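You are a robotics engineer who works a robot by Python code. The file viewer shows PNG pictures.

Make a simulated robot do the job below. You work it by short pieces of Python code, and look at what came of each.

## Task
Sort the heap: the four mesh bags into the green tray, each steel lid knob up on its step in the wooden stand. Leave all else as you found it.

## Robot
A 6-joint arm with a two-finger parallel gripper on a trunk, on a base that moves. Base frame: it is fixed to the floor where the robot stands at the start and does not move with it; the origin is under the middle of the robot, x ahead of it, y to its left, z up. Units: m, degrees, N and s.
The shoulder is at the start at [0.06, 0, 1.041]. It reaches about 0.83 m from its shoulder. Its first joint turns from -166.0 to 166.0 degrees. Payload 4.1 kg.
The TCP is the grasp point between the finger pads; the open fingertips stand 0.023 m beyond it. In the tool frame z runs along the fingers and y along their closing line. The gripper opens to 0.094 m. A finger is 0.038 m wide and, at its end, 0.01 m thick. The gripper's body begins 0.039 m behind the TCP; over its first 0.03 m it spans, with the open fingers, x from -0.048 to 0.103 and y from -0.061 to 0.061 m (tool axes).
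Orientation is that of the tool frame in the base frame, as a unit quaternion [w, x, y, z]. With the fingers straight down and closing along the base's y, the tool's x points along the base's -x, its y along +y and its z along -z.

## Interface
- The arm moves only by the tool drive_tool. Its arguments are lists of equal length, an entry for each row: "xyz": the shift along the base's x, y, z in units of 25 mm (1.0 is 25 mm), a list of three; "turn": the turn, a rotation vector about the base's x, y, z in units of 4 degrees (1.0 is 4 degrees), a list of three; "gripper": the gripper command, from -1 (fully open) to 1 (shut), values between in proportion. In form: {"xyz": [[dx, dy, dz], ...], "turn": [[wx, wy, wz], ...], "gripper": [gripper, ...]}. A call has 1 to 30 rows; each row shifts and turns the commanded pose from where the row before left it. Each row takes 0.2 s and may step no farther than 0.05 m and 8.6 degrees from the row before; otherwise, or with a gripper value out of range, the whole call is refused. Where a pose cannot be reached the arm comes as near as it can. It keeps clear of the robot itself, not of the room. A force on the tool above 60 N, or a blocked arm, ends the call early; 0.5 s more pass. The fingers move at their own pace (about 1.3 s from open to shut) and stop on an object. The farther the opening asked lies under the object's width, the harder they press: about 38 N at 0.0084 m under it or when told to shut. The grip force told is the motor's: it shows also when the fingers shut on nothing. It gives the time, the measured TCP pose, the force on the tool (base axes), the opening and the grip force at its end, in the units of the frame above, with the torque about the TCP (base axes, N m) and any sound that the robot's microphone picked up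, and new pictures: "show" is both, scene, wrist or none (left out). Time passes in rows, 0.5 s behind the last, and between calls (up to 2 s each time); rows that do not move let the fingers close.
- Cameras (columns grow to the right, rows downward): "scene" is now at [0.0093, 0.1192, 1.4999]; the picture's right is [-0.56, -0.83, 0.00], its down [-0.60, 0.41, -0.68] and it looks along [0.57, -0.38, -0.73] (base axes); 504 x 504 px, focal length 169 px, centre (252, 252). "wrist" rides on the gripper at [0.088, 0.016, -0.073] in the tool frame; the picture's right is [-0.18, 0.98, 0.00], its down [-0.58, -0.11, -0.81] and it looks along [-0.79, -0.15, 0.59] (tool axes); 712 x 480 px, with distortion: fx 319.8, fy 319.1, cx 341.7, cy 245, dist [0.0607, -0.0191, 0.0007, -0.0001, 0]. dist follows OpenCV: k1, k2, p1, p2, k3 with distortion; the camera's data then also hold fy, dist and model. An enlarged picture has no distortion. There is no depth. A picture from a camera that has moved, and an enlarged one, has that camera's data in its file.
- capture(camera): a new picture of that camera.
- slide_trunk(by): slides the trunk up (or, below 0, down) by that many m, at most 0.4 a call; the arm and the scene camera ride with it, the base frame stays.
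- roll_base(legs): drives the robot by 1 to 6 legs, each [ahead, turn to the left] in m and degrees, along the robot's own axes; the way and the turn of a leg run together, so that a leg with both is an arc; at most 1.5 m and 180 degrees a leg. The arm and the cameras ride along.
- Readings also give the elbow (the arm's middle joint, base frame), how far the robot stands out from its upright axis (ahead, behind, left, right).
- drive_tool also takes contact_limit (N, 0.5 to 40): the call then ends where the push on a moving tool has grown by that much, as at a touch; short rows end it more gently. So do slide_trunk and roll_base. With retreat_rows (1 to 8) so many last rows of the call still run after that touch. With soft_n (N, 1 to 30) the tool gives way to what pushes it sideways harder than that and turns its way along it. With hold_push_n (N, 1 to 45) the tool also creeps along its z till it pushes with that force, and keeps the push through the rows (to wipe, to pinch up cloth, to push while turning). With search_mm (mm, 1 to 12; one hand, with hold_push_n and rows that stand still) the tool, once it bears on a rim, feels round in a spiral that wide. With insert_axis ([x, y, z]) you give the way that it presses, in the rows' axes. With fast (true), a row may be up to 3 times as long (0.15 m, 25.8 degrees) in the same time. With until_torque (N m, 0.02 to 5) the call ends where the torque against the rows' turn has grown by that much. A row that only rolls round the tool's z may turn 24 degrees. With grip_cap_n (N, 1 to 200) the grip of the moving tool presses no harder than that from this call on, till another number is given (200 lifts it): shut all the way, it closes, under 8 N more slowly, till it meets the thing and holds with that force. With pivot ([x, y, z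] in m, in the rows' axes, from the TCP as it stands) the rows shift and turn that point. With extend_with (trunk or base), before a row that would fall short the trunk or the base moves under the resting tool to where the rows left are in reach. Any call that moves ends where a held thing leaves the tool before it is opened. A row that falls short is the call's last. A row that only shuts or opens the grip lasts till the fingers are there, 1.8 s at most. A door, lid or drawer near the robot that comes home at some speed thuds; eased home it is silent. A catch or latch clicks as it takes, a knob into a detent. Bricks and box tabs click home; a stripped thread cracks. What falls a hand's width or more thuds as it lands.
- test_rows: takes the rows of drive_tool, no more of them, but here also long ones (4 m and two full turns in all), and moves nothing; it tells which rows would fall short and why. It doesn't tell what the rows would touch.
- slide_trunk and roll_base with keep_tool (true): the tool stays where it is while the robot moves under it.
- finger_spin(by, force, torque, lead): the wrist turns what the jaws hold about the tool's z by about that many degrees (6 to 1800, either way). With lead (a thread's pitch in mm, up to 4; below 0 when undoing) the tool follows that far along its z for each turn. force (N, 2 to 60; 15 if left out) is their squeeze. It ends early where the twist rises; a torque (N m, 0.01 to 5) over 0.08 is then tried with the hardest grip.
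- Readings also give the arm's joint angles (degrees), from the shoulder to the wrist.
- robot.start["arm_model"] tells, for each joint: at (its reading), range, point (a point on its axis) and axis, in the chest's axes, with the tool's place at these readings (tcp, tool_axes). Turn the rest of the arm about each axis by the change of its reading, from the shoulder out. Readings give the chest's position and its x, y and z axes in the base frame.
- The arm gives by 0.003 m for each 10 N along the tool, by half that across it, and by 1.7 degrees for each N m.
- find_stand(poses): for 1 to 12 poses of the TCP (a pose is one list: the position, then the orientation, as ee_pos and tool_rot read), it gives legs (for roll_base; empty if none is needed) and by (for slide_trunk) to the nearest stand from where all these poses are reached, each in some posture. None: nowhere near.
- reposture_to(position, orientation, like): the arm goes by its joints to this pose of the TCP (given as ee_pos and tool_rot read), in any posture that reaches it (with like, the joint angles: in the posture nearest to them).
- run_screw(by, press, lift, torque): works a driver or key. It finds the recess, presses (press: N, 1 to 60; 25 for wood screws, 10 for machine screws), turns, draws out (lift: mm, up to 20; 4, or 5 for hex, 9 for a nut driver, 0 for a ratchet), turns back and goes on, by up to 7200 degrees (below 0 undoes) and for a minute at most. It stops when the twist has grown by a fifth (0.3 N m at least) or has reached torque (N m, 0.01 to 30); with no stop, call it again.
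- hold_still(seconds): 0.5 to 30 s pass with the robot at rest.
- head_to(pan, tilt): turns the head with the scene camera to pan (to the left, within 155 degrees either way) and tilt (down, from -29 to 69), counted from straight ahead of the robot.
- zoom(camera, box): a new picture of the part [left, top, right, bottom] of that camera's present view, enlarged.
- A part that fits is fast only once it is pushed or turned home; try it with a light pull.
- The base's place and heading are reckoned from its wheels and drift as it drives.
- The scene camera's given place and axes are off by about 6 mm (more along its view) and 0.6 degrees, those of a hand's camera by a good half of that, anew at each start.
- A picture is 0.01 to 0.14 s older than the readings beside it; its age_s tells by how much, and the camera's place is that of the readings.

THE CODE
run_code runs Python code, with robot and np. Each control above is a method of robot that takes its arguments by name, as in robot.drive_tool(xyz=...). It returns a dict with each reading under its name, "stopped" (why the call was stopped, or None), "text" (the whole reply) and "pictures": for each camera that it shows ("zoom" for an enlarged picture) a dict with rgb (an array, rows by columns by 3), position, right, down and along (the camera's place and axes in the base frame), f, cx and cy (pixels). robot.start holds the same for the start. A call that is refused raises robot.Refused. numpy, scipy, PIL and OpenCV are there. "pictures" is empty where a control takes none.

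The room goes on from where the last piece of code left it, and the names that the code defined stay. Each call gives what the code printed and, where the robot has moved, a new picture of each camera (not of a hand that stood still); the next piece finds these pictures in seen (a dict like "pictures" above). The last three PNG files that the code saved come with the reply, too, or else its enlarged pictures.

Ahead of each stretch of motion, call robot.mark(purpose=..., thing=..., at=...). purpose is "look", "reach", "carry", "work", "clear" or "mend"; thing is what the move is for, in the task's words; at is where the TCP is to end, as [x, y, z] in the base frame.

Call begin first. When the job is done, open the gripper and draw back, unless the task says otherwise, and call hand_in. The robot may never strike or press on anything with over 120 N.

Request:
begin()

```text
The code runs in /workdir/runs/start0.
clock: 0.0
ee_pos: [0.195, -0.3464, 1.1142]
tool_rot: [0.0, 0.001, 1.0, 0.0]
force: [-0.9, 0.0, 0.4]
torque: [0.02, -0.01, -0.02]
opening: 0.0941
gripper_force: 0.1
joint angles: [68.7, 0.5, 0.0, 106.2, 0.0, 73.2, -68.7]
elbow: [0.0713, -0.037, 1.3529]
trunk travel left (down, up): [-0.471, 0.119]
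robot x, y, heading: [0.0009, -0.0021, 0.0]
stands out: [0.255, 0.255, 0.268, 0.408]
chest position: [-0.0001, 0.0015, 1.0418]
chest axes: [[1.0, 0.0, 0.0], [0.0, 1.0, 0.0], [0.0, 0.0, 1.0]]
head pan, tilt: [-34.2, 46.8]
at 0 s; pictures: scene, wrist
```

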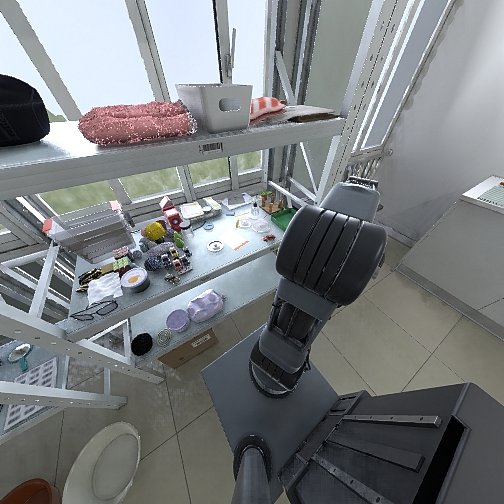

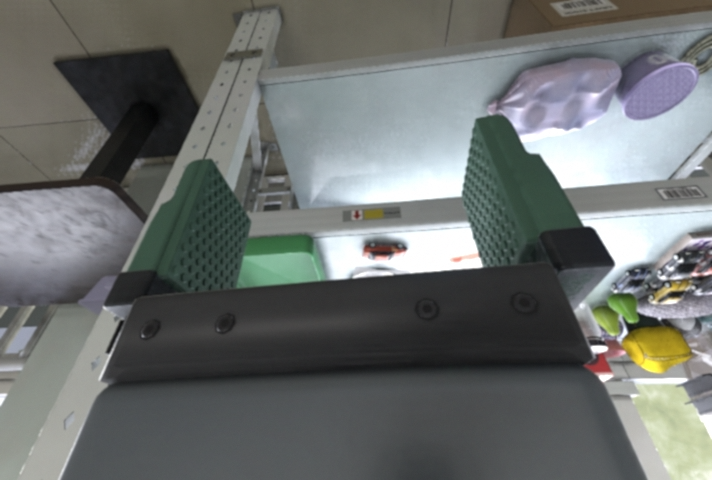

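```python
import numpy as np, json
from PIL import Image
print({k:v for k,v in robot.start.items() if k not in('pictures','text')})
def save(p,name): Image.fromarray(p['rgb']).save(name)
for i,b in enumerate([[60,170,310,340],[120,190,220,290],[200,175,300,275]]):
    r=robot.zoom(camera='scene',box=b)
    p=r['pictures']['zoom']; print({k:v for k,v in p.items() if k!='rgb'},p['rgb'].shape)
    save(p,f'z{i}.png')
```

```text
{'stopped': None, 'clock': 0.0, 'ee_pos': [0.195, -0.3464, 1.1142], 'tool_rot': [0.0, 0.001, 1.0, 0.0], 'force': [-0.9, 0.0, 0.4], 'torque': [0.02, -0.01, -0.02], 'opening': 0.0941, 'gripper_force': 0.1, 'joint angles': [68.7, 0.5, 0.0, 106.2, 0.0, 73.2, -68.7], 'elbow': [0.0713, -0.037, 1.3529], 'trunk travel left (down, up)': [-0.471, 0.119], 'robot x, y, heading': [0.0009, -0.0021, 0.0], 'stands out': [0.255, 0.255, 0.268, 0.408], 'chest position': [-0.0001, 0.0015, 1.0418], 'chest axes': [[1.0, 0.0, 0.0], [0.0, 1.0, 0.0], [0.0, 0.0, 1.0]], 'head pan, tilt': [-34.2, 46.8], 'arm_model': {'at': [68.69, 0.52, 0.0, 106.24, 0.0, 73.24, -68.69], 'range': [[-164.0, 164.0], [-84.0, 118.0], [0.0, 0.0], [2.0, 147.0], [-164.0, 164.0], [-115.0, 115.0], [-172.0, 172.0]], 'point': [[0.06, 0.0, -0.1608], [0.06, 0.0, 0.0001], [0.0603, -0.0008, 0.0937], [0.0742, -0.0364, 0.3119], [0.1155, -0.1423, 0.3155], [0.1952, -0.3466, 0.2495], [0.1952, -0.3466, 0.1795]], 'axis': [[0.0, 0.0, -1.0], [0.9317, 0.3633, 0.0], [0.0, 0.0, 0.0], [0.9317, 0.3633, 0.0], [0.3479, -0.8921, -0.2883], [0.9317, 0.3634, -0.0001], [-0.0001, -0.0001, -1.0]], 'slides': [False, False, False, False, False, False, False], 'tcp': [0.1952, -0.3466, 0.0725], 'tool_axes': [[-1.0, 0.0, 0.0001], [0.0, 1.0, -0.0001], [-0.0001, -0.0001, -1.0]]}}
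{'position': array([0.0093, 0.1192, 1.4999]), 'right': array([-0.5617, -0.8273,  0.    ]), 'down': array([-0.6032,  0.4096, -0.6844]), 'along': array([ 0.5662, -0.3844, -0.7291]), 'f': 340.9, 'cx': 387.1, 'cy': 246.0, 'age_s': 0.108} (504, 504, 3)
{'position': array([0.0093, 0.1192, 1.4999]), 'right': array([-0.5617, -0.8273,  0.    ]), 'down': array([-0.6032,  0.4096, -0.6844]), 'along': array([ 0.5662, -0.3844, -0.7291]), 'f': 852.3, 'cx': 665.3, 'cy': 312.5, 'age_s': 0.108} (504, 504, 3)
{'position': array([0.0093, 0.1192, 1.4999]), 'right': array([-0.5617, -0.8273,  0.    ]), 'down': array([-0.6032,  0.4096, -0.6844]), 'along': array([ 0.5662, -0.3844, -0.7291]), 'f': 852.3, 'cx': 262.1, 'cy': 388.1, 'age_s': 0.108} (504, 504, 3)
at 0 s; pictures: z0.png, z1.png, z2.png
```

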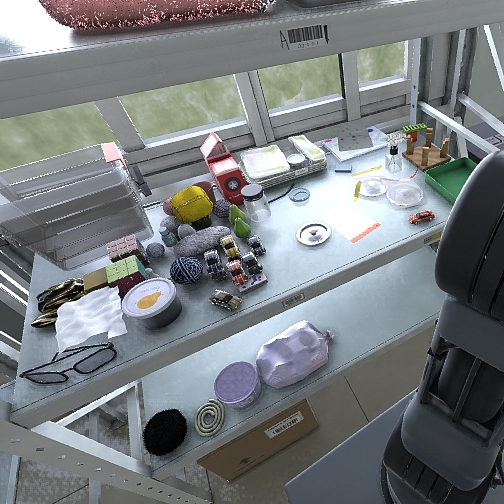

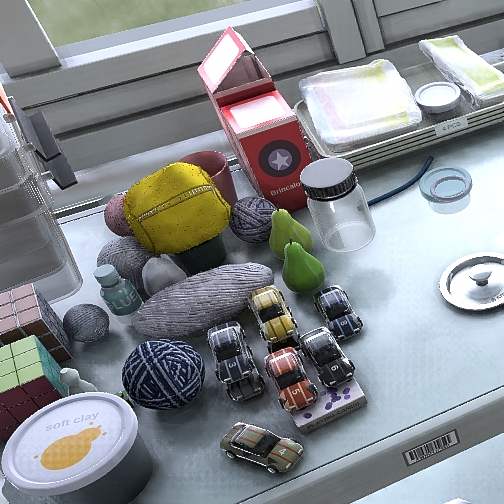

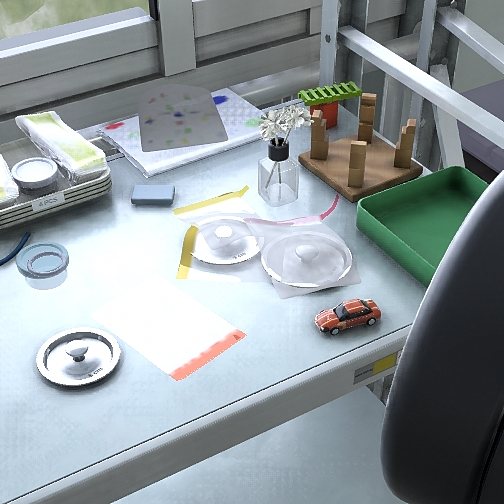

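```python
def zm(cam,box,name,scale=2):
    r=robot.zoom(camera=cam,box=box); p=r['pictures']['zoom']
    im=Image.fromarray(p['rgb']); im=im.resize((int(im.width*scale),int(im.height*scale)),Image.LANCZOS); im.save(name)
    return p
Z1=zm('scene',[230,203,276,249],'z0.png')
Z2=zm('scene',[254,184,294,224],'z1.png')
Z3=zm('scene',[204,215,254,265],'z2.png')
```

```text
at 0 s; pictures: z0.png, z1.png, z2.png
```

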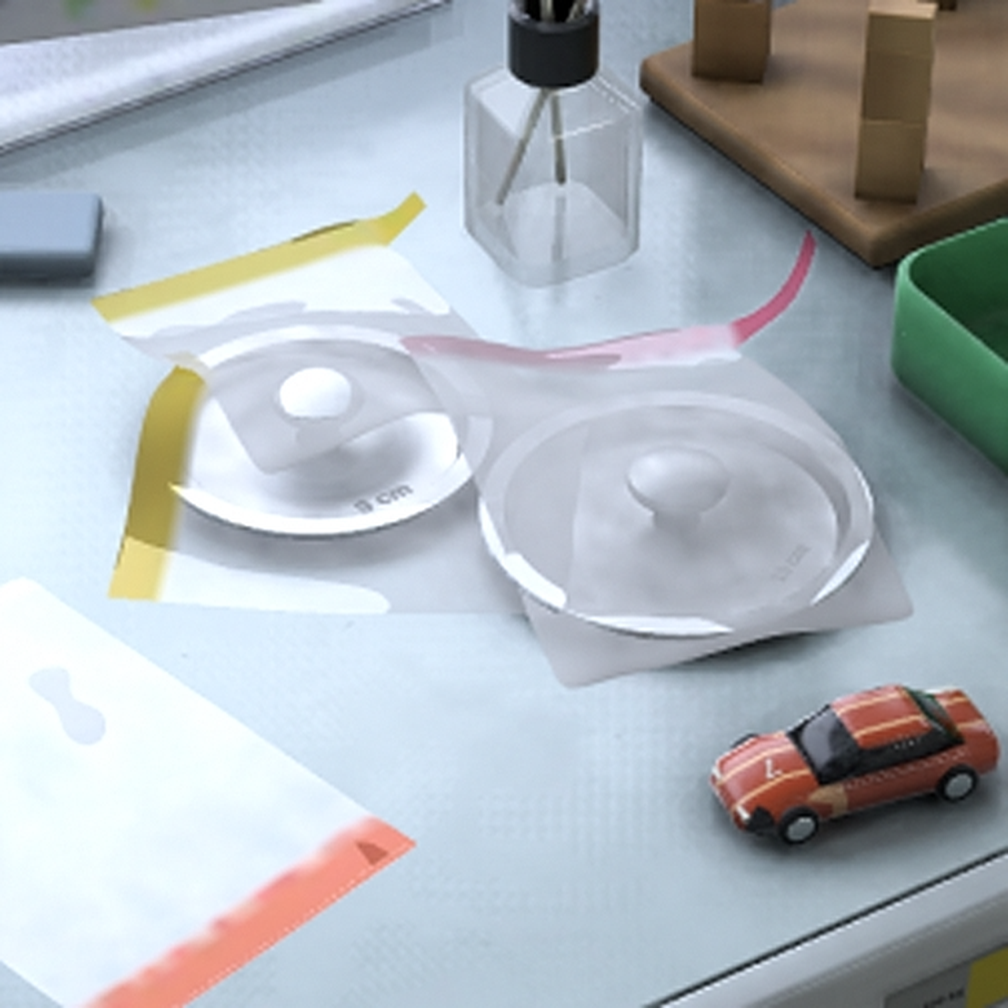

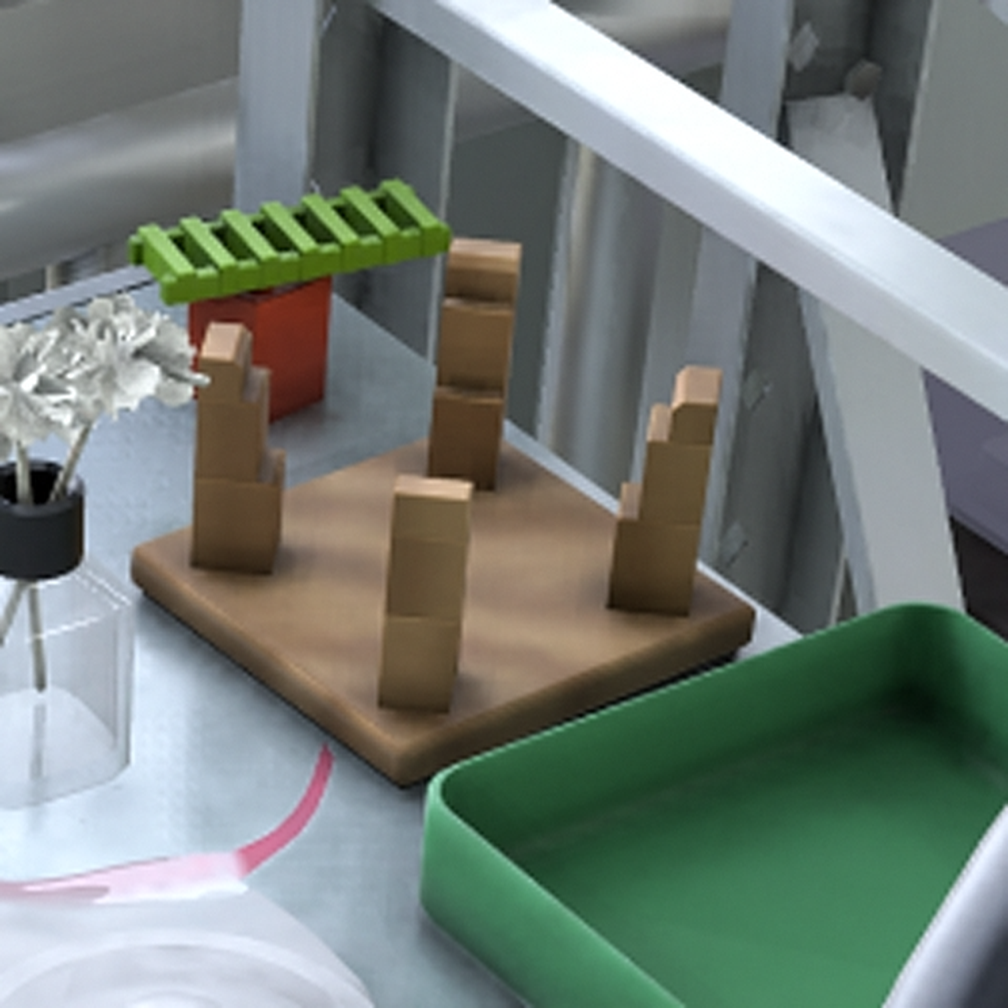

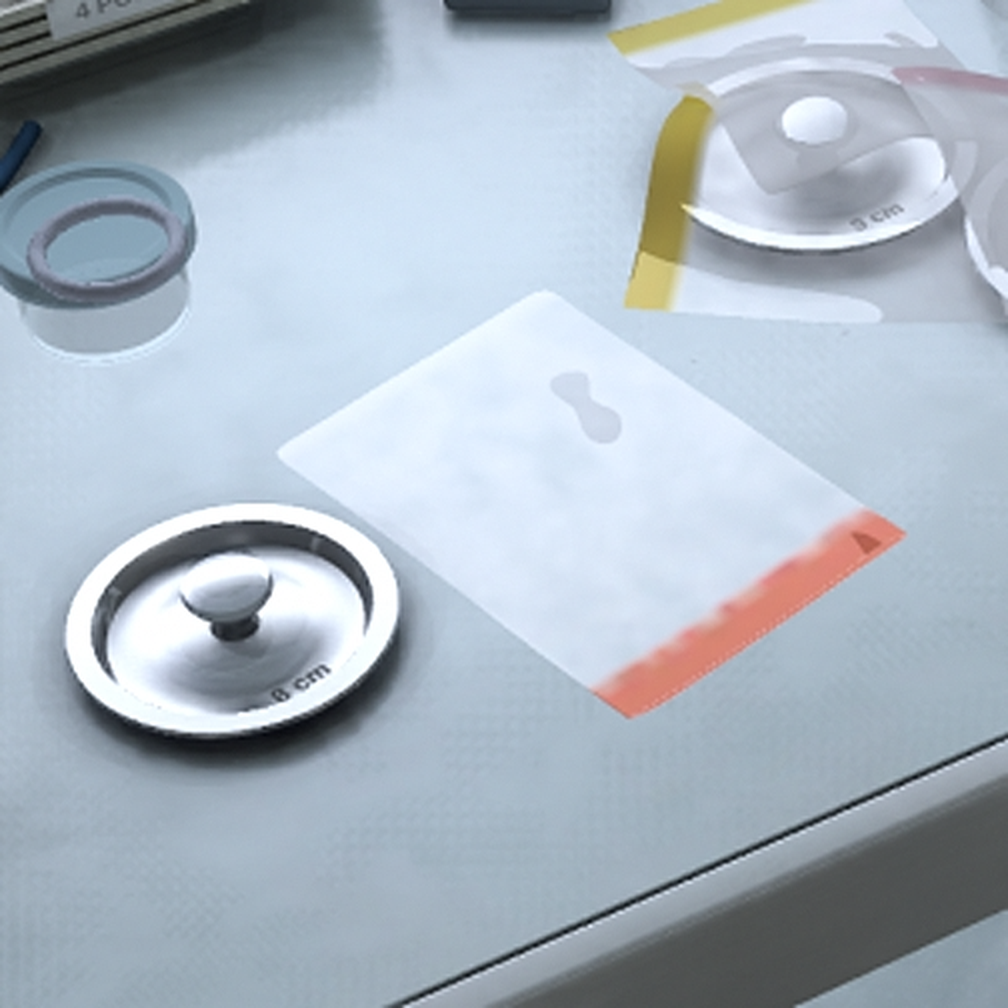

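```python
import cv2
from scipy.spatial.transform import Rotation as Rot
from scipy.optimize import least_squares
def ray(p,u,v):
    if 'dist' in p and p['dist'] is not None:
        K=np.array([[p['f'],0,p['cx']],[0,p.get('fy',p['f']),p['cy']],[0,0,1]])
        x,y=cv2.undistortPoints(np.array([[[u,v]]],float),K,np.array(p['dist'],float))[0,0]
    else:
        x=(u-p['cx'])/p['f']; y=(v-p['cy'])/p['f']
    d=np.array(p['along'])+x*np.array(p['right'])+y*np.array(p['down'])
    return np.array(p['position']),d/np.linalg.norm(d)
def onz(p,u,v,z,s=1):
    o,d=ray(p,u/s,v/s); return o+d*(z-o[2])/d[2]
def proj(p,X):
    X=np.atleast_2d(X)-np.array(p['position'])
    c=np.stack([X@np.array(p['right']),X@np.array(p['down']),X@np.array(p['along'])],1)
    if 'dist' in p and p['dist'] is not None:
        K=np.array([[p['f'],0,p['cx']],[0,p.get('fy',p['f']),p['cy']],[0,0,1]])
        return cv2.projectPoints(c,np.zeros(3),np.zeros(3),K,np.array(p['dist'],float))[0][:,0]
    return np.stack([p['cx']+p['f']*c[:,0]/c[:,2],p['cy']+p['f']*c[:,1]/c[:,2]],1)
def tri(*obs):
    A=np.zeros((3,3));b=np.zeros(3);R=[]
    for p,u,v in obs:
        o,d=ray(p,u,v);M=np.eye(3)-np.outer(d,d);A+=M;b+=M@o;R.append((o,M))
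    X=np.linalg.solve(A,b);return X,[float(np.linalg.norm(M@(X-o))) for o,M in R]
np.set_printoptions(precision=4,suppress=True)
S0=robot.start['pictures']['scene'];W0=robot.start['pictures']['wrist']
print({k:v for k,v in W0.items() if k!='rgb'})
WZ=zm('wrist',[220,170,480,300],'z0.png',2)
print({k:v for k,v in WZ.items() if k!='rgb'},WZ['rgb'].shape)
Z4=zm('scene',[230,200,300,270],'z1.png')
Z5=zm('scene',[140,60,390,310],'z2.png')
```

```text
{'position': array([ 0.1081, -0.3303,  1.1843]), 'right': array([ 0.1838,  0.9829, -0.0003]), 'down': array([ 0.5803, -0.1084,  0.8072]), 'along': array([ 0.7934, -0.1486, -0.5903]), 'f': 319.8, 'cx': 341.7, 'cy': 245.0, 'fy': 319.1, 'dist': array([ 0.0607, -0.0191,  0.0007, -0.0001,  0.    ]), 'model': 'radial', 'age_s': 0.115}
{'position': array([ 0.1081, -0.3303,  1.1843]), 'right': array([ 0.1838,  0.9829, -0.0003]), 'down': array([ 0.5803, -0.1084,  0.8072]), 'along': array([ 0.7934, -0.1486, -0.5903]), 'f': 884.1, 'cx': 333.5, 'cy': 268.1, 'age_s': 0.115} (481, 712, 3)
at 0 s; pictures: z0.png, z1.png, z2.png
```

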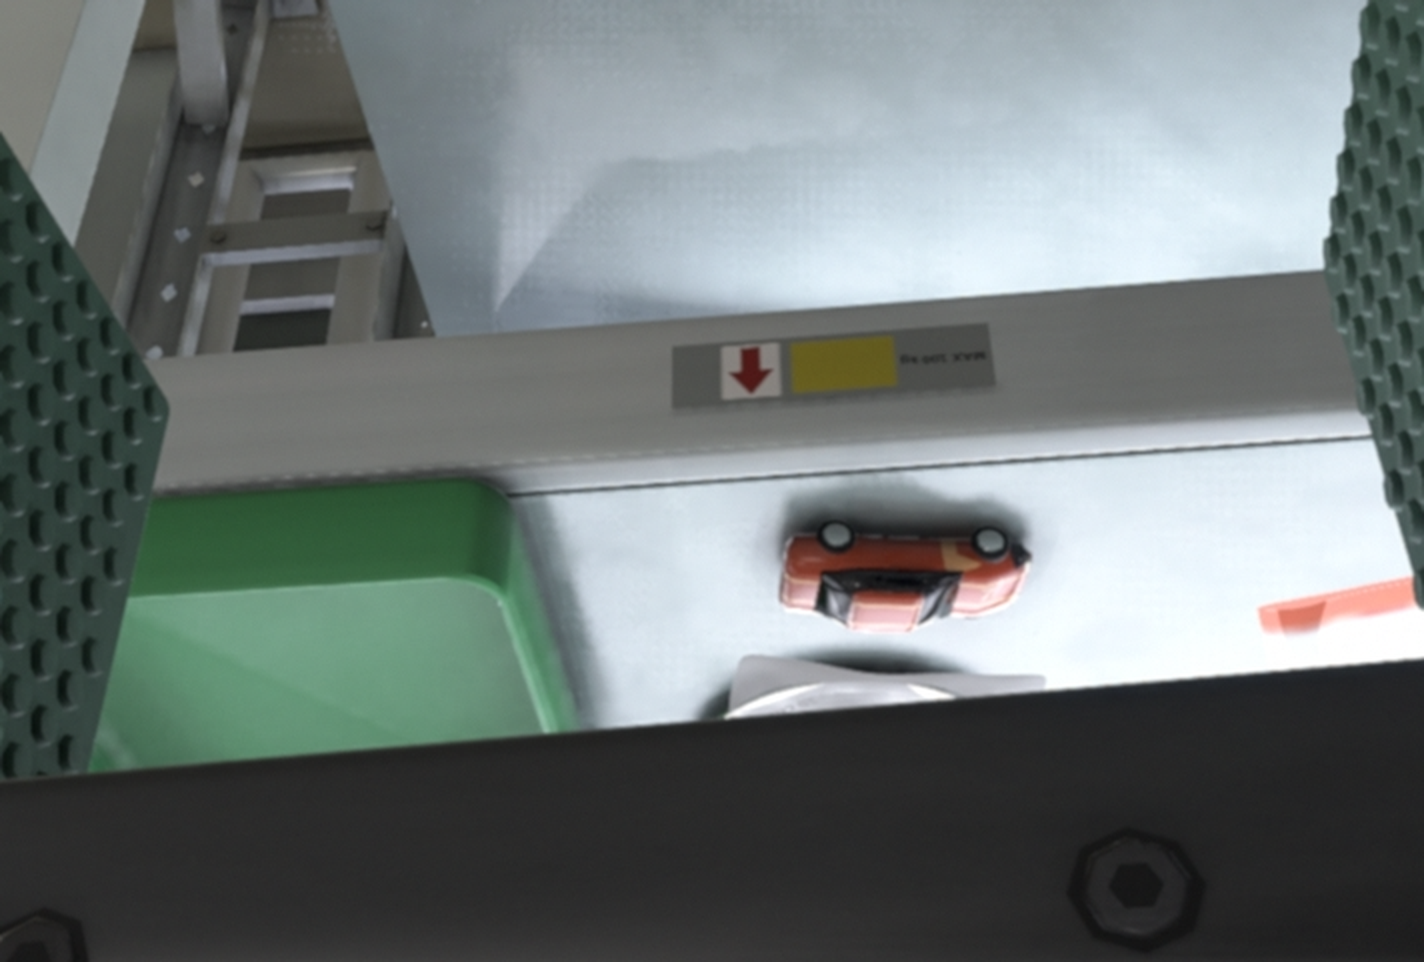

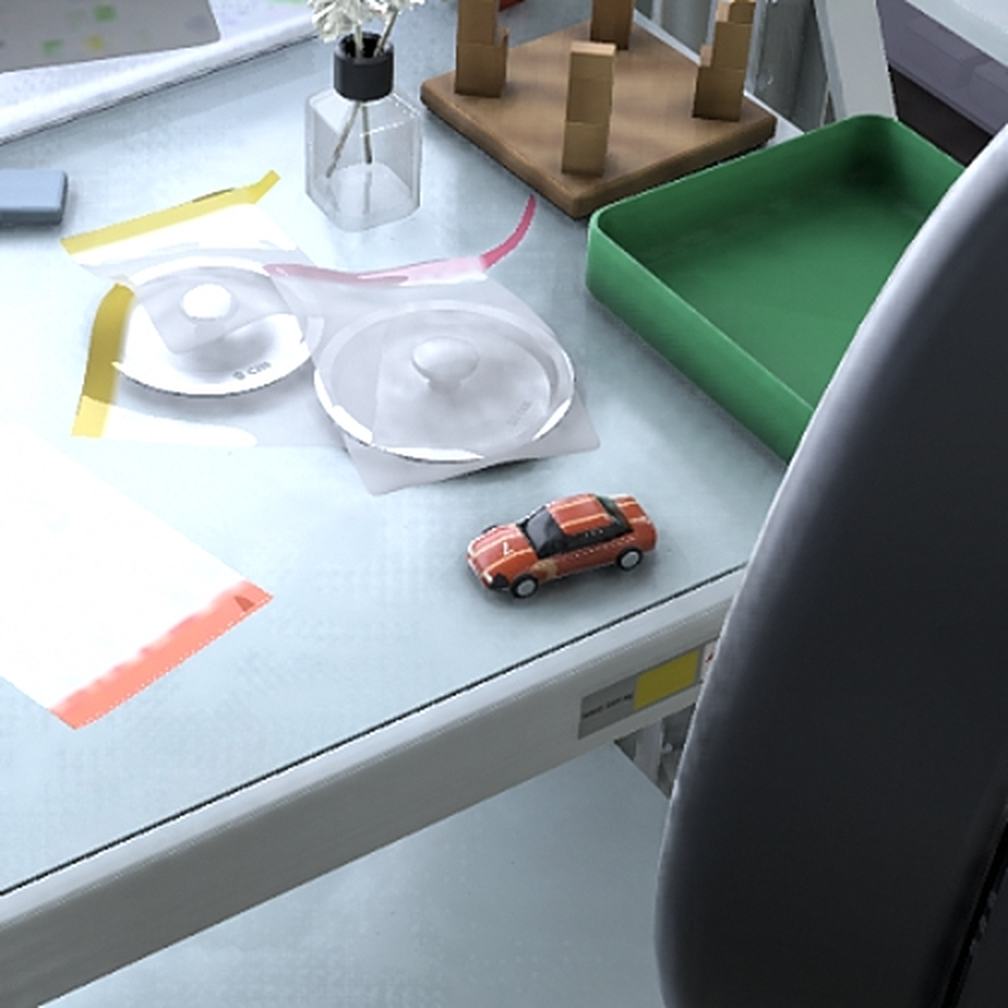

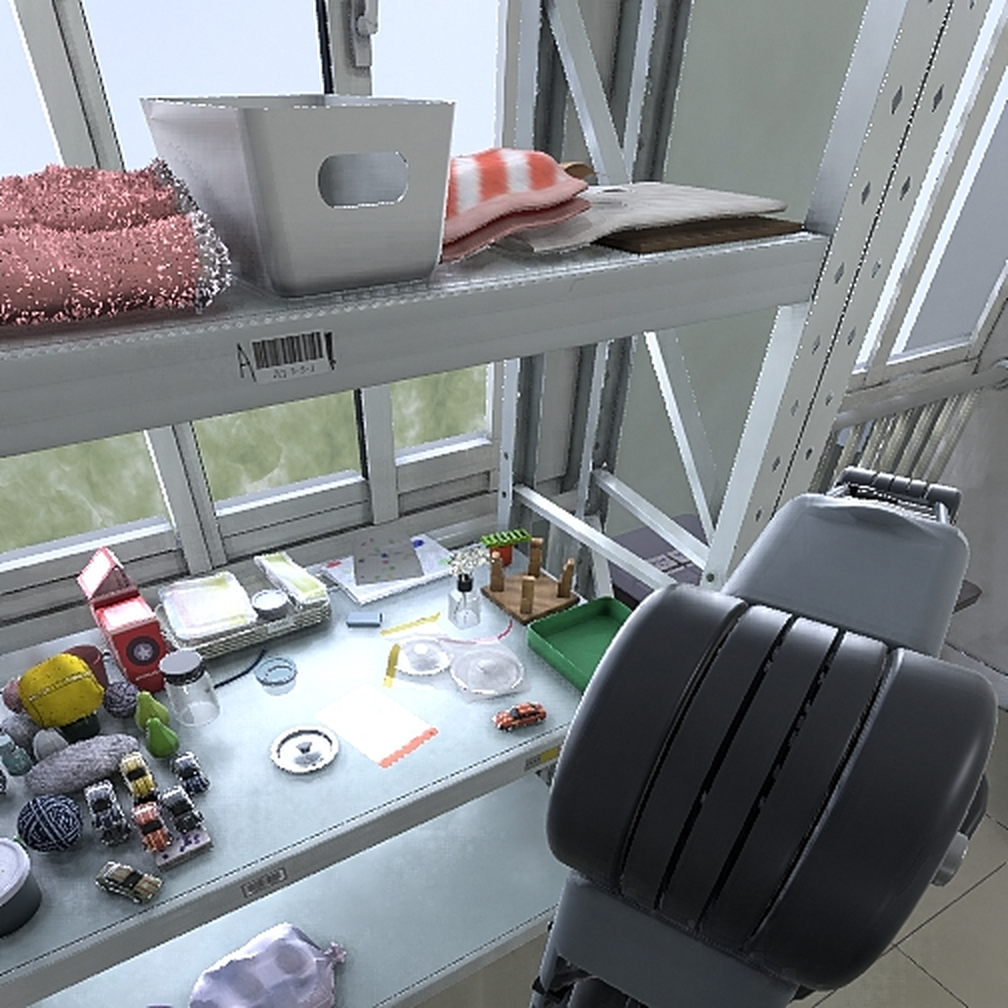

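```python
for n,a,b in [('front wheel',(989,541),(525,586)),('rear wheel',(836,536),(629,559)),('red corner',(1259,608),(272,597)),('pinkcorner',(745,656),(598,447)),('pink corner2',(1045,680),(374,494)),('label',(994,386),(581,699)),('label2',(989,323),(579,739))]:
    print(n,tri((WZ,a[0]/2,a[1]/2),(Z4,b[0]/2,b[1]/2)))
```

```text
front wheel (array([ 0.5105, -0.3136,  0.8933]), [0.004772453106301889, 0.004772453106302101])
rear wheel (array([ 0.5007, -0.3548,  0.893 ]), [0.004856794397614869, 0.004856794397614896])
red corner (array([ 0.5618, -0.2363,  0.8901]), [0.0058004938801673785, 0.005800493880167552])
pinkcorner (array([ 0.5601, -0.3886,  0.8907]), [0.005423075522550785, 0.00542307552255081])
pink corner2 (array([ 0.5849, -0.2988,  0.8935]), [0.006214039284105365, 0.006214039284105382])
label (array([ 0.4692, -0.3085,  0.8724]), [0.0050799937179544655, 0.005079993717954516])
label2 (array([ 0.4673, -0.3079,  0.8524]), [0.004442557803872818, 0.0044425578038728136])
at 0 s; pictures: none, as the robot has not moved
```

```python
zs=0.888
def P(p,u,v,z=None): return onz(p,u,v,zs if z is None else z,2)
print('edge',P(Z4,0,892),P(Z4,745,567),P(WZ,510,495),P(WZ,1370,436))
print('redbag',[P(Z3,*q) for q in [(277,455),(544,291),(906,533),(631,717)]])
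print('lid8 rim',[P(Z3,*q,zs+0.008) for q in [(66,635),(400,600),(250,503),(215,737)]],'knob',P(Z3,227,582,zs+0.025))
print('lid9',[P(Z1,*q,zs+0.008) for q in [(165,470),(490,420),(320,325),(320,535)]],'knob',P(Z1,316,393,zs+0.025))
print('lid10',[P(Z1,*q,zs+0.008) for q in [(478,515),(875,510),(675,392),(675,636)]],'knob',P(Z1,678,478,zs+0.025))
print('yellowA',[P(Z1,*q) for q in [(93,298),(415,193),(428,205),(390,245),(265,472)]])
print('yellowB',[P(Z1,*q) for q in [(110,598),(185,358),(520,615)]])
print('pink',[P(Z1,*q) for q in [(403,340),(810,232),(740,340),(913,615),(570,687)]])
print('bottle',P(Z1,550,235))
print('stand',[P(Z2,*q,zs+0.012) for q in [(133,555),(400,765),(755,610),(490,420)]])
print('posts',[P(Z2,*q,zs+0.012) for q in [(235,560),(415,700),(650,605),(463,480)]])
print('tray',[P(Z4,*q,zs+0.035) for q in [(590,215),(868,115),(810,410)]],P(WZ,500,490))
print('car',P(Z4,565,550,zs+.01))
Z6=zm('scene',[0,60,400,460],'z0.png')
WZ2=zm('wrist',[100,0,400,260],'z1.png',1.5)
```

```text
edge [ 0.4895 -0.0818  0.888 ] [ 0.4718 -0.3866  0.888 ] [ 0.4795 -0.4438  0.888 ] [ 0.4964 -0.2146  0.888 ]
redbag [array([ 0.6766, -0.1105,  0.888 ]), array([ 0.6967, -0.2034,  0.888 ]), array([ 0.5567, -0.233 ,  0.888 ]), array([ 0.5396, -0.1399,  0.888 ])]
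lid8 rim [array([ 0.6367, -0.0337,  0.896 ]), array([ 0.6009, -0.1088,  0.896 ]), array([ 0.655 , -0.0934,  0.896 ]), array([ 0.5837, -0.0492,  0.896 ])] knob [ 0.6139 -0.07    0.913 ]
lid9 [array([ 0.706 , -0.2527,  0.896 ]), array([ 0.6758, -0.3359,  0.896 ]), array([ 0.7377, -0.3213,  0.896 ]), array([ 0.6601, -0.2719,  0.896 ])] knob [ 0.6923 -0.2919  0.913 ]
lid10 [array([ 0.6439, -0.3104,  0.896 ]), array([ 0.5875, -0.3972,  0.896 ]), array([ 0.658 , -0.3842,  0.896 ]), array([ 0.5759, -0.3241,  0.896 ])] knob [ 0.6099 -0.3491  0.913 ]
yellowA [array([ 0.7942, -0.2812,  0.888 ]), array([ 0.7868, -0.3851,  0.888 ]), array([ 0.7795, -0.3848,  0.888 ]), array([ 0.7689, -0.3646,  0.888 ]), array([ 0.6995, -0.2793,  0.888 ])]
yellowB [array([ 0.6773, -0.2186,  0.888 ]), array([ 0.7553, -0.288 ,  0.888 ]), array([ 0.6124, -0.302 ,  0.888 ])]
pink [array([ 0.7284, -0.3425,  0.888 ]), array([ 0.7064, -0.4682,  0.888 ]), array([ 0.6758, -0.42  ,  0.888 ]), array([ 0.5559, -0.3854,  0.888 ]), array([ 0.5823, -0.2965,  0.888 ])]
bottle [ 0.7472 -0.4054  0.888 ]
stand [array([ 0.7893, -0.4678,  0.9   ]), array([ 0.6761, -0.4664,  0.9   ]), array([ 0.6792, -0.5839,  0.9   ]), array([ 0.7895, -0.5869,  0.9   ])]
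posts [array([ 0.7725, -0.4883,  0.9   ]), array([ 0.6961, -0.4869,  0.9   ]), array([ 0.696 , -0.5633,  0.9   ]), array([ 0.7698, -0.5616,  0.9   ])]
tray [array([ 0.6423, -0.4457,  0.923 ]), array([ 0.6334, -0.591 ,  0.923 ]), array([ 0.4974, -0.435 ,  0.923 ])] [ 0.4769 -0.4459  0.888 ]
car [ 0.5084 -0.3298  0.898 ]
at 0 s; pictures: z0.png, z1.png
```

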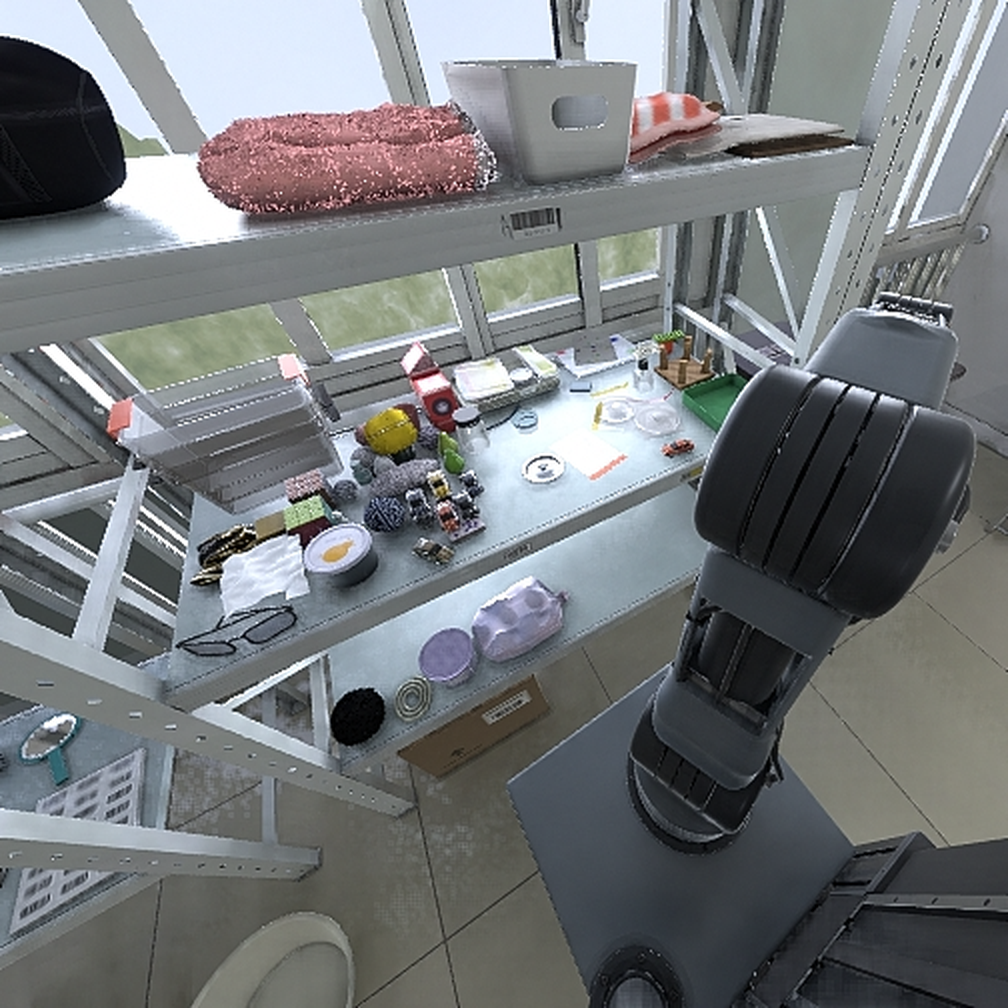

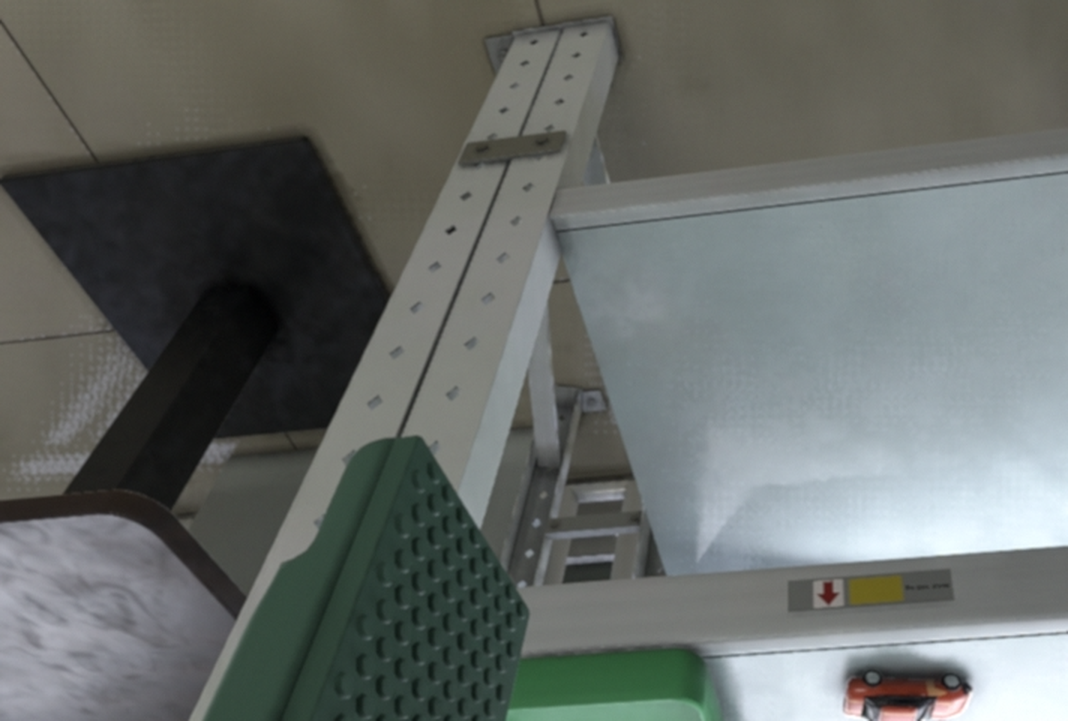

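```python
def onplane(p,u,v,X0,n,s=2):
    o,d=ray(p,u/s,v/s);n=np.array(n,float);return o+d*((np.array(X0)-o)@n)/(d@n)
nf=[1,-0.06,0];X0=[0.465,-0.308,0.87]
for q in [(0,455),(400,380),(810,300),(0,350),(825,238)]: print(q,onplane(Z5,*q,X0,nf))
print('post',onplane(Z5,810,310,X0,nf),onplane(Z5,740,540,X0,nf),onplane(Z5,860,310,X0,nf))
# side plane
ns=[0.06,1,0];X1=[0.45,-0.62,1]
for q in [(515,490),(665,590),(650,335),(715,560)]: print(q,onplane(Z5,*q,X1,ns))
print(robot.start['text'])
am=robot.start['arm_model']
def fk(q,chest=None):
    chest=np.array(robot.start['chest position']) if chest is None else np.array(chest)
    T=np.eye(4);pts=[]
    for i in range(7):
        a=np.array(am['axis'][i]);p=np.array(am['point'][i])
        pts.append((T@np.r_[p,1])[:3]+chest)
        if np.linalg.norm(a)<.5: continue
        R=Rot.from_rotvec(a/np.linalg.norm(a)*np.radians(q[i]-am['at'][i])).as_matrix()
        M=np.eye(4);M[:3,:3]=R;M[:3,3]=p-R@p;T=T@M
    tcp=(T@np.r_[am['tcp'],1])[:3]+chest
    return tcp,T[:3,:3]@np.array(am['tool_axes']).T,np.array(pts)
def ik(pos,R,q0,chest=None):
    idx=[0,1,3,4,5,6]
    def f(x):
        q=np.zeros(7);q[idx]=x;t,Rr,_=fk(q,chest)
        return np.r_[(t-pos)*10,Rot.from_matrix(Rr@R.T).as_rotvec()]
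    lo=np.array(am['range'])[idx,0];hi=np.array(am['range'])[idx,1]
    s=least_squares(f,np.clip(np.array(q0)[idx],lo+.1,hi-.1),bounds=(lo,hi));q=np.zeros(7);q[idx]=s.x
    return q,s.cost
Rdown=np.diag([-1.,1,-1])
def RT(yaw=0,tilt=0,roll=0):
    # yaw about z; tilt>0: fingers lean forward (away from robot)
    return (Rot.from_euler('z',yaw,degrees=True)*Rot.from_euler('y',-tilt,degrees=True)*Rot.from_euler('x',roll,degrees=True)).as_matrix()@Rdown
for ch in [[0,0,1.04],[0,0,0.85],[0.1,-0.2,0.85],[0.1,-0.2,0.75]]:
  for pos in [[0.61,-0.07,0.91],[0.73,-0.525,0.97],[0.56,-0.52,0.98],[0.76,-0.32,0.91]]:
    q,c=ik(np.array(pos),RT(0),[20,40,0,60,0,70,-20],ch);print(ch,pos,q.round(0),round(c,5),fk(q,ch)[2][3:6].round(2).tolist())
```

```text
(0, 455) [0.49   0.1081 1.339 ]
(400, 380) [ 0.4744 -0.1521  1.338 ]
(810, 300) [ 0.4485 -0.5831  1.3389]
(0, 350) [0.4886 0.0859 1.3892]
(825, 238) [ 0.4489 -0.5763  1.3854]
post [ 0.4482 -0.5879  1.3305] [ 0.4477 -0.5967  1.0957] [ 0.4435 -0.6665  1.3215]
(515, 490) [ 0.94   -0.6494  0.9602]
(665, 590) [ 0.5565 -0.6264  0.9618]
(650, 335) [ 0.6795 -0.6338  1.2558]
(715, 560) [ 0.489  -0.6223  1.0421]
clock: 0.0
ee_pos: [0.195, -0.3464, 1.1142]
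tool_rot: [0.0, 0.001, 1.0, 0.0]
force: [-0.9, 0.0, 0.4]
torque: [0.02, -0.01, -0.02]
opening: 0.0941
gripper_force: 0.1
joint angles: [68.7, 0.5, 0.0, 106.2, 0.0, 73.2, -68.7]
elbow: [0.0713, -0.037, 1.3529]
trunk travel left (down, up): [-0.471, 0.119]
robot x, y, heading: [0.0009, -0.0021, 0.0]
stands out: [0.255, 0.255, 0.268, 0.408]
chest position: [-0.0001, 0.0015, 1.0418]
chest axes: [[1.0, 0.0, 0.0], [0.0, 1.0, 0.0], [0.0, 0.0, 1.0]]
head pan, tilt: [-34.2, 46.8]
[0, 0, 1.04] [0.61, -0.07, 0.91] [ 7. 46.  0. 76.  0. 58. -7.] 0.0 [[0.31, -0.03, 1.23], [0.42, -0.05, 1.21], [0.61, -0.07, 1.09]]
[0, 0, 1.04] [0.73, -0.525, 0.97] [ 38.  80.   0.  13.   0.  39. -38.] 0.58389 [[0.31, -0.19, 1.06], [0.39, -0.26, 1.09], [0.57, -0.4, 1.08]]
[0, 0, 1.04] [0.56, -0.52, 0.98] [ 46.  74.   0.  13.   0.  74. -46.] 0.07375 [[0.27, -0.22, 1.09], [0.35, -0.3, 1.13], [0.51, -0.46, 1.14]]
[0, 0, 1.04] [0.76, -0.32, 0.91] [ 25.  81.   0.  13.   0.  57. -25.] 0.17709 [[0.35, -0.13, 1.05], [0.45, -0.18, 1.08], [0.65, -0.27, 1.06]]
[0, 0, 0.85] [0.61, -0.07, 0.91] [ 7. 37.  0. 58.  0. 85. -7.] 0.0 [[0.27, -0.03, 1.08], [0.38, -0.04, 1.11], [0.61, -0.07, 1.09]]
[0, 0, 0.85] [0.73, -0.525, 0.97] [ 38.  67.   0.  13.   0.  42. -38.] 0.83144 [[0.3, -0.19, 0.94], [0.37, -0.25, 1.0], [0.55, -0.39, 1.04]]
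[0, 0, 0.85] [0.56, -0.52, 0.98] [ 46.  59.   0.  13.   0.  75. -46.] 0.21433 [[0.26, -0.21, 0.98], [0.32, -0.27, 1.05], [0.47, -0.43, 1.12]]
[0, 0, 0.85] [0.76, -0.32, 0.91] [ 25.  67.   0.  13.   0.  63. -25.] 0.28855 [[0.33, -0.13, 0.94], [0.42, -0.17, 1.0], [0.63, -0.26, 1.04]]
[0.1, -0.2, 0.85] [0.61, -0.07, 0.91] [-16.  18.   0.  86.   0.  76.  16.] 0.0 [[0.29, -0.16, 1.13], [0.4, -0.13, 1.14], [0.61, -0.07, 1.09]]
[0.1, -0.2, 0.85] [0.73, -0.525, 0.97] [ 30.  58.   0.  13.   0.  92. -30.] 0.05848 [[0.41, -0.34, 0.99], [0.48, -0.38, 1.06], [0.67, -0.49, 1.13]]
[0.1, -0.2, 0.85] [0.56, -0.52, 0.98] [ 39.  28.   0.  61.   0.  92. -39.] 0.0 [[0.3, -0.31, 1.11], [0.38, -0.38, 1.15], [0.56, -0.52, 1.16]]
[0.1, -0.2, 0.85] [0.76, -0.32, 0.91] [ 11.  62.   0.  13.   0. 104. -11.] 0.00013 [[0.45, -0.26, 0.96], [0.54, -0.28, 1.03], [0.76, -0.32, 1.09]]
[0.1, -0.2, 0.75] [0.61, -0.07, 0.91] [-16.  19.   0.  69.   0.  93.  16.] 0.0 [[0.29, -0.16, 1.03], [0.39, -0.13, 1.08], [0.61, -0.07, 1.09]]
[0.1, -0.2, 0.75] [0.73, -0.525, 0.97] [ 30.  50.   0.  13.   0.  88. -30.] 0.17132 [[0.39, -0.33, 0.92], [0.46, -0.37, 1.0], [0.63, -0.47, 1.11]]
[0.1, -0.2, 0.75] [0.56, -0.52, 0.98] [ 39.  38.   0.  25.   0. 115. -39.] 0.00045 [[0.33, -0.34, 0.97], [0.4, -0.39, 1.05], [0.56, -0.52, 1.16]]
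[0.1, -0.2, 0.75] [0.76, -0.32, 0.91] [ 11.  53.   0.  13.   0. 102. -11.] 0.02857 [[0.43, -0.25, 0.91], [0.51, -0.27, 0.98], [0.71, -0.31, 1.08]]
at 0 s; pictures: none, as the robot has not moved
```

```python
for n,q in [('cab corner',(395,271)),('cab r',(503,343)),('floor r',(503,400)),('floor r2',(470,380)),('wall',(400,237)),('box',(172,368)),('box2',(218,343)),('postL',(163,380))]:
    print(n,onz(S0,*q,0))
for n,q in [('ped1',(55,62)),('ped2',(168,48)),('post',(237,12)),('post',(282,8)),('box',(505,33)),('box',(712,10))]:
    print(n,onz(W0,*q,0))
print('table',onz(W0,110,183,0.74),onz(W0,0,187,0.74),onz(W0,145,225,0.74))
for z in [0.2,0.3,0.4]: print('base corner',onz(S0,202,371,z),onz(S0,337,397,z))
def quat(R):
    x,y,z,w=Rot.from_matrix(R).as_quat();return [w,x,y,z]
poses=[list(p)+quat(RT(0)) for p in [[0.61,-0.07,0.91],[0.733,-0.525,1.03],[0.733,-0.525,0.92],[0.56,-0.52,1.08],[0.78,-0.33,0.9],[0.78,-0.33,1.08]]]
print(robot.find_stand(poses=poses)['text'])
Z7=zm('scene',[254,150,504,400],'z0.png')
```

```text
cab corner [ 0.0529 -1.8124  0.    ]
cab r [-0.8    -1.7833  0.    ]
floor r [-0.8891 -1.2969  0.    ]
floor r2 [-0.7298 -1.2529  0.    ]
wall [ 0.2968 -2.4498  0.    ]
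box [ 0.5326  0.4796 -0.    ]
box2 [0.4939 0.1224 0.    ]
postL [0.4967 0.5534 0.    ]
ped1 [ 0.4691 -1.3997  0.    ]
ped2 [ 0.4923 -0.9937  0.    ]
post [ 0.4367 -0.7215  0.    ]
post [ 0.451  -0.5812  0.    ]
box [0.6519 0.1049 0.    ]
box [0.7085 0.7067 0.    ]
table [ 0.4392 -0.8215  0.74  ] [ 0.4141 -1.0207  0.74  ] [ 0.5571 -0.8404  0.74  ]
base corner [0.3398 0.2786 0.2   ] [-0.2212 -0.3243  0.2   ]
base corner [0.3143 0.2663 0.3   ] [-0.2035 -0.2902  0.3   ]
base corner [0.2889 0.2541 0.4   ] [-0.1858 -0.2561  0.4   ]
legs: [[0.0, -53.1], [0.375, 0.0], [0.0, 53.1]]
by: 0.1
at 0 s; pictures: scene, wrist, z0.png
```

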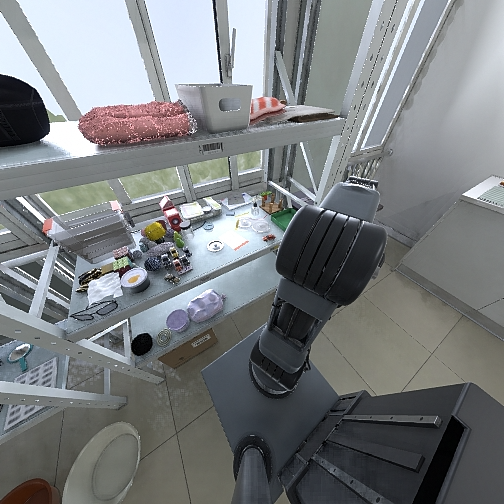

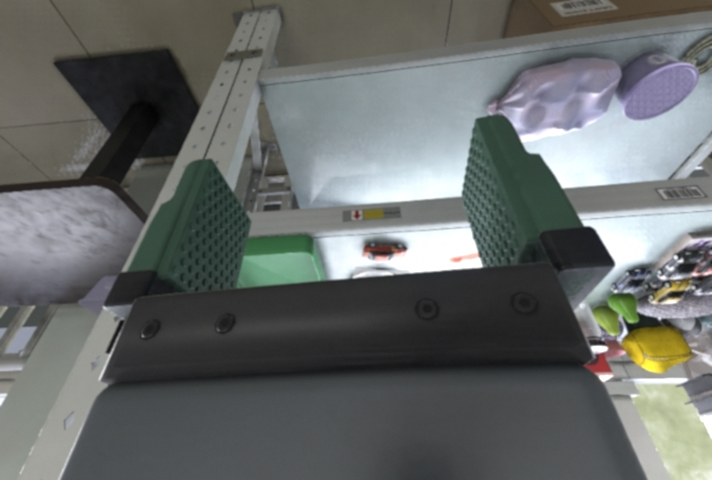

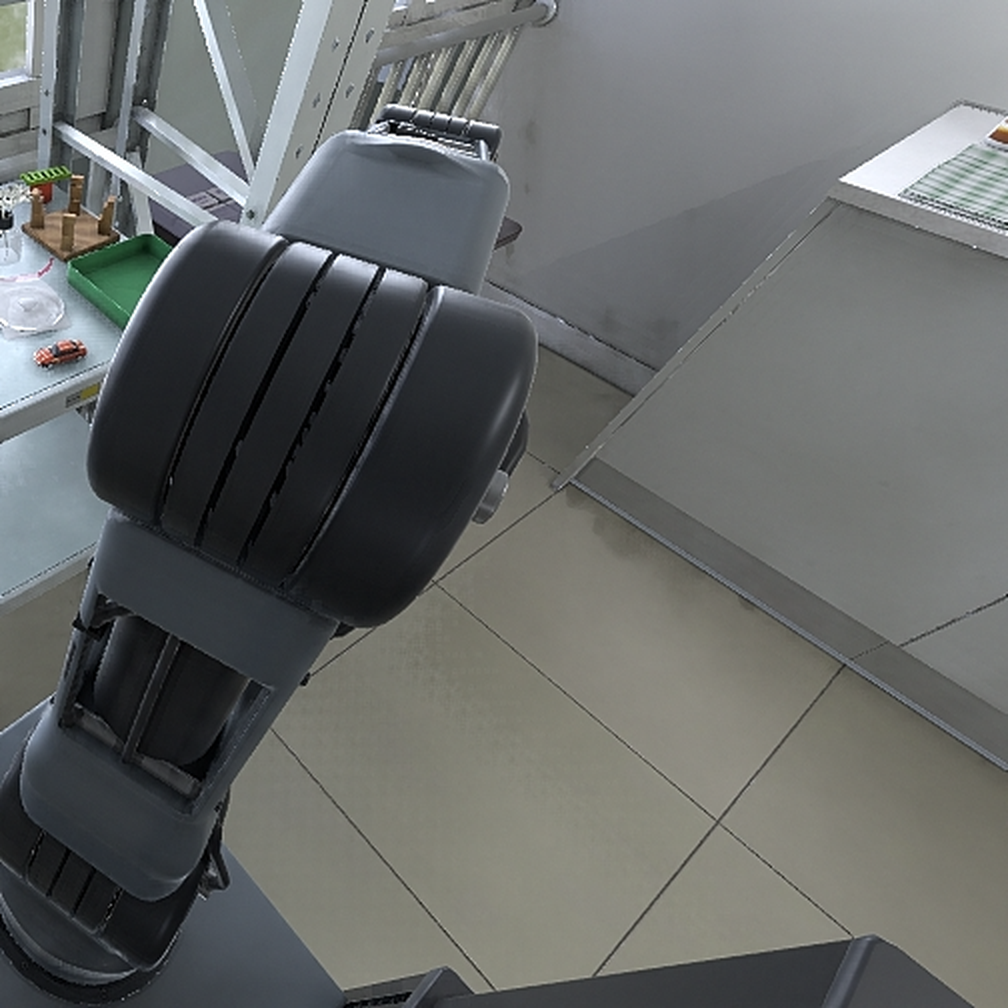

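```python
robot.mark(purpose='reach',thing='the heap of mesh bags and steel lids',at=[0.32,-0.66,1.01])
r=robot.roll_base(legs=[[0,-80],[0.27,0],[0.06,76.5],[0.055,0]]);print(r['text'])
if not r['stopped']:
    r=robot.slide_trunk(by=-0.10);print(r['text'])
```

```text
clock: 9.4
ee_pos: [0.3151, -0.6606, 1.1126]
tool_rot: [0.0, 0.041, 0.999, 0.0]
force: [-0.5, 0.0, -0.2]
torque: [0.01, 0.0, 0.01]
opening: 0.0941
gripper_force: 0.0
joint angles: [68.7, 0.6, 0.0, 106.3, 0.0, 73.2, -68.7]
elbow: [0.2204, -0.3426, 1.3526]
trunk travel left (down, up): [-0.471, 0.119]
robot x, y, heading: [0.1533, -0.2975, -4.3]
stands out: [0.256, 0.26, 0.268, 0.408]
chest position: [0.1499, -0.2993, 1.0422]
chest axes: [[0.9966, -0.0818, -0.0003], [0.0818, 0.9966, 0.0], [0.0003, 0.0, 1.0]]
head pan, tilt: [-34.2, 46.8]
clock: 11.1
ee_pos: [0.3152, -0.6605, 1.0142]
tool_rot: [0.0, 0.041, 0.999, 0.0]
force: [0.6, -0.2, 0.1]
torque: [0.01, -0.03, -0.01]
opening: 0.0941
gripper_force: 0.1
joint angles: [68.7, 0.5, 0.0, 106.2, 0.0, 73.3, -68.7]
elbow: [0.2215, -0.3392, 1.2518]
trunk travel left (down, up): [-0.371, 0.219]
robot x, y, heading: [0.1531, -0.2975, -4.3]
stands out: [0.256, 0.26, 0.268, 0.408]
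chest position: [0.1489, -0.2979, 0.9415]
chest axes: [[0.9966, -0.0819, 0.0], [0.0819, 0.9966, 0.0], [0.0, 0.0, 1.0]]
head pan, tilt: [-34.2, 46.8]
at 11 s; pictures: scene, wrist
```

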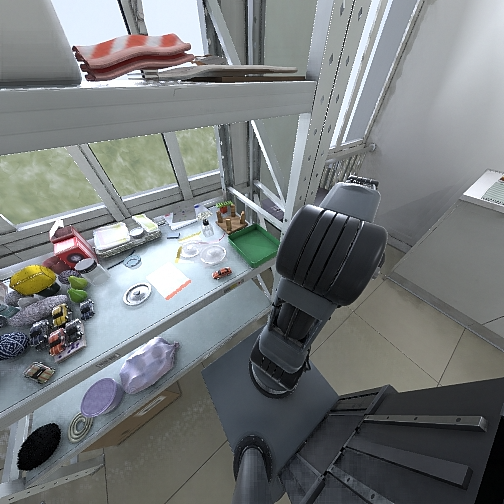

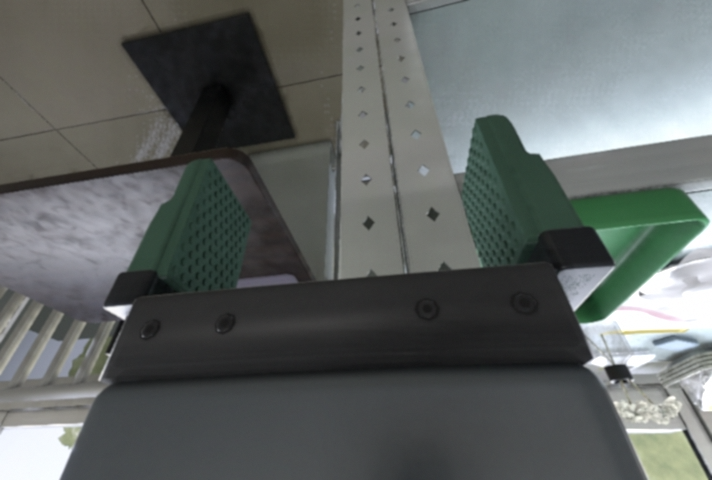

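```python
S1=seen['scene'];W1=seen['wrist'];print({k:v for k,v in S1.items() if k!='rgb'})
A1=zm('scene',[172,220,238,286],'z0.png')
A2=zm('scene',[200,192,284,276],'z1.png')
A3=zm('scene',[118,248,198,328],'z2.png')
```

```text
{'position': array([ 0.1683, -0.1811,  1.3997]), 'right': array([-0.6276, -0.7785,  0.    ]), 'down': array([-0.5676,  0.4576, -0.6844]), 'along': array([ 0.5328, -0.4295, -0.7291]), 'f': 169.1, 'cx': 252.0, 'cy': 252.0, 'age_s': 0.109}
at 11 s; pictures: z0.png, z1.png, z2.png
```

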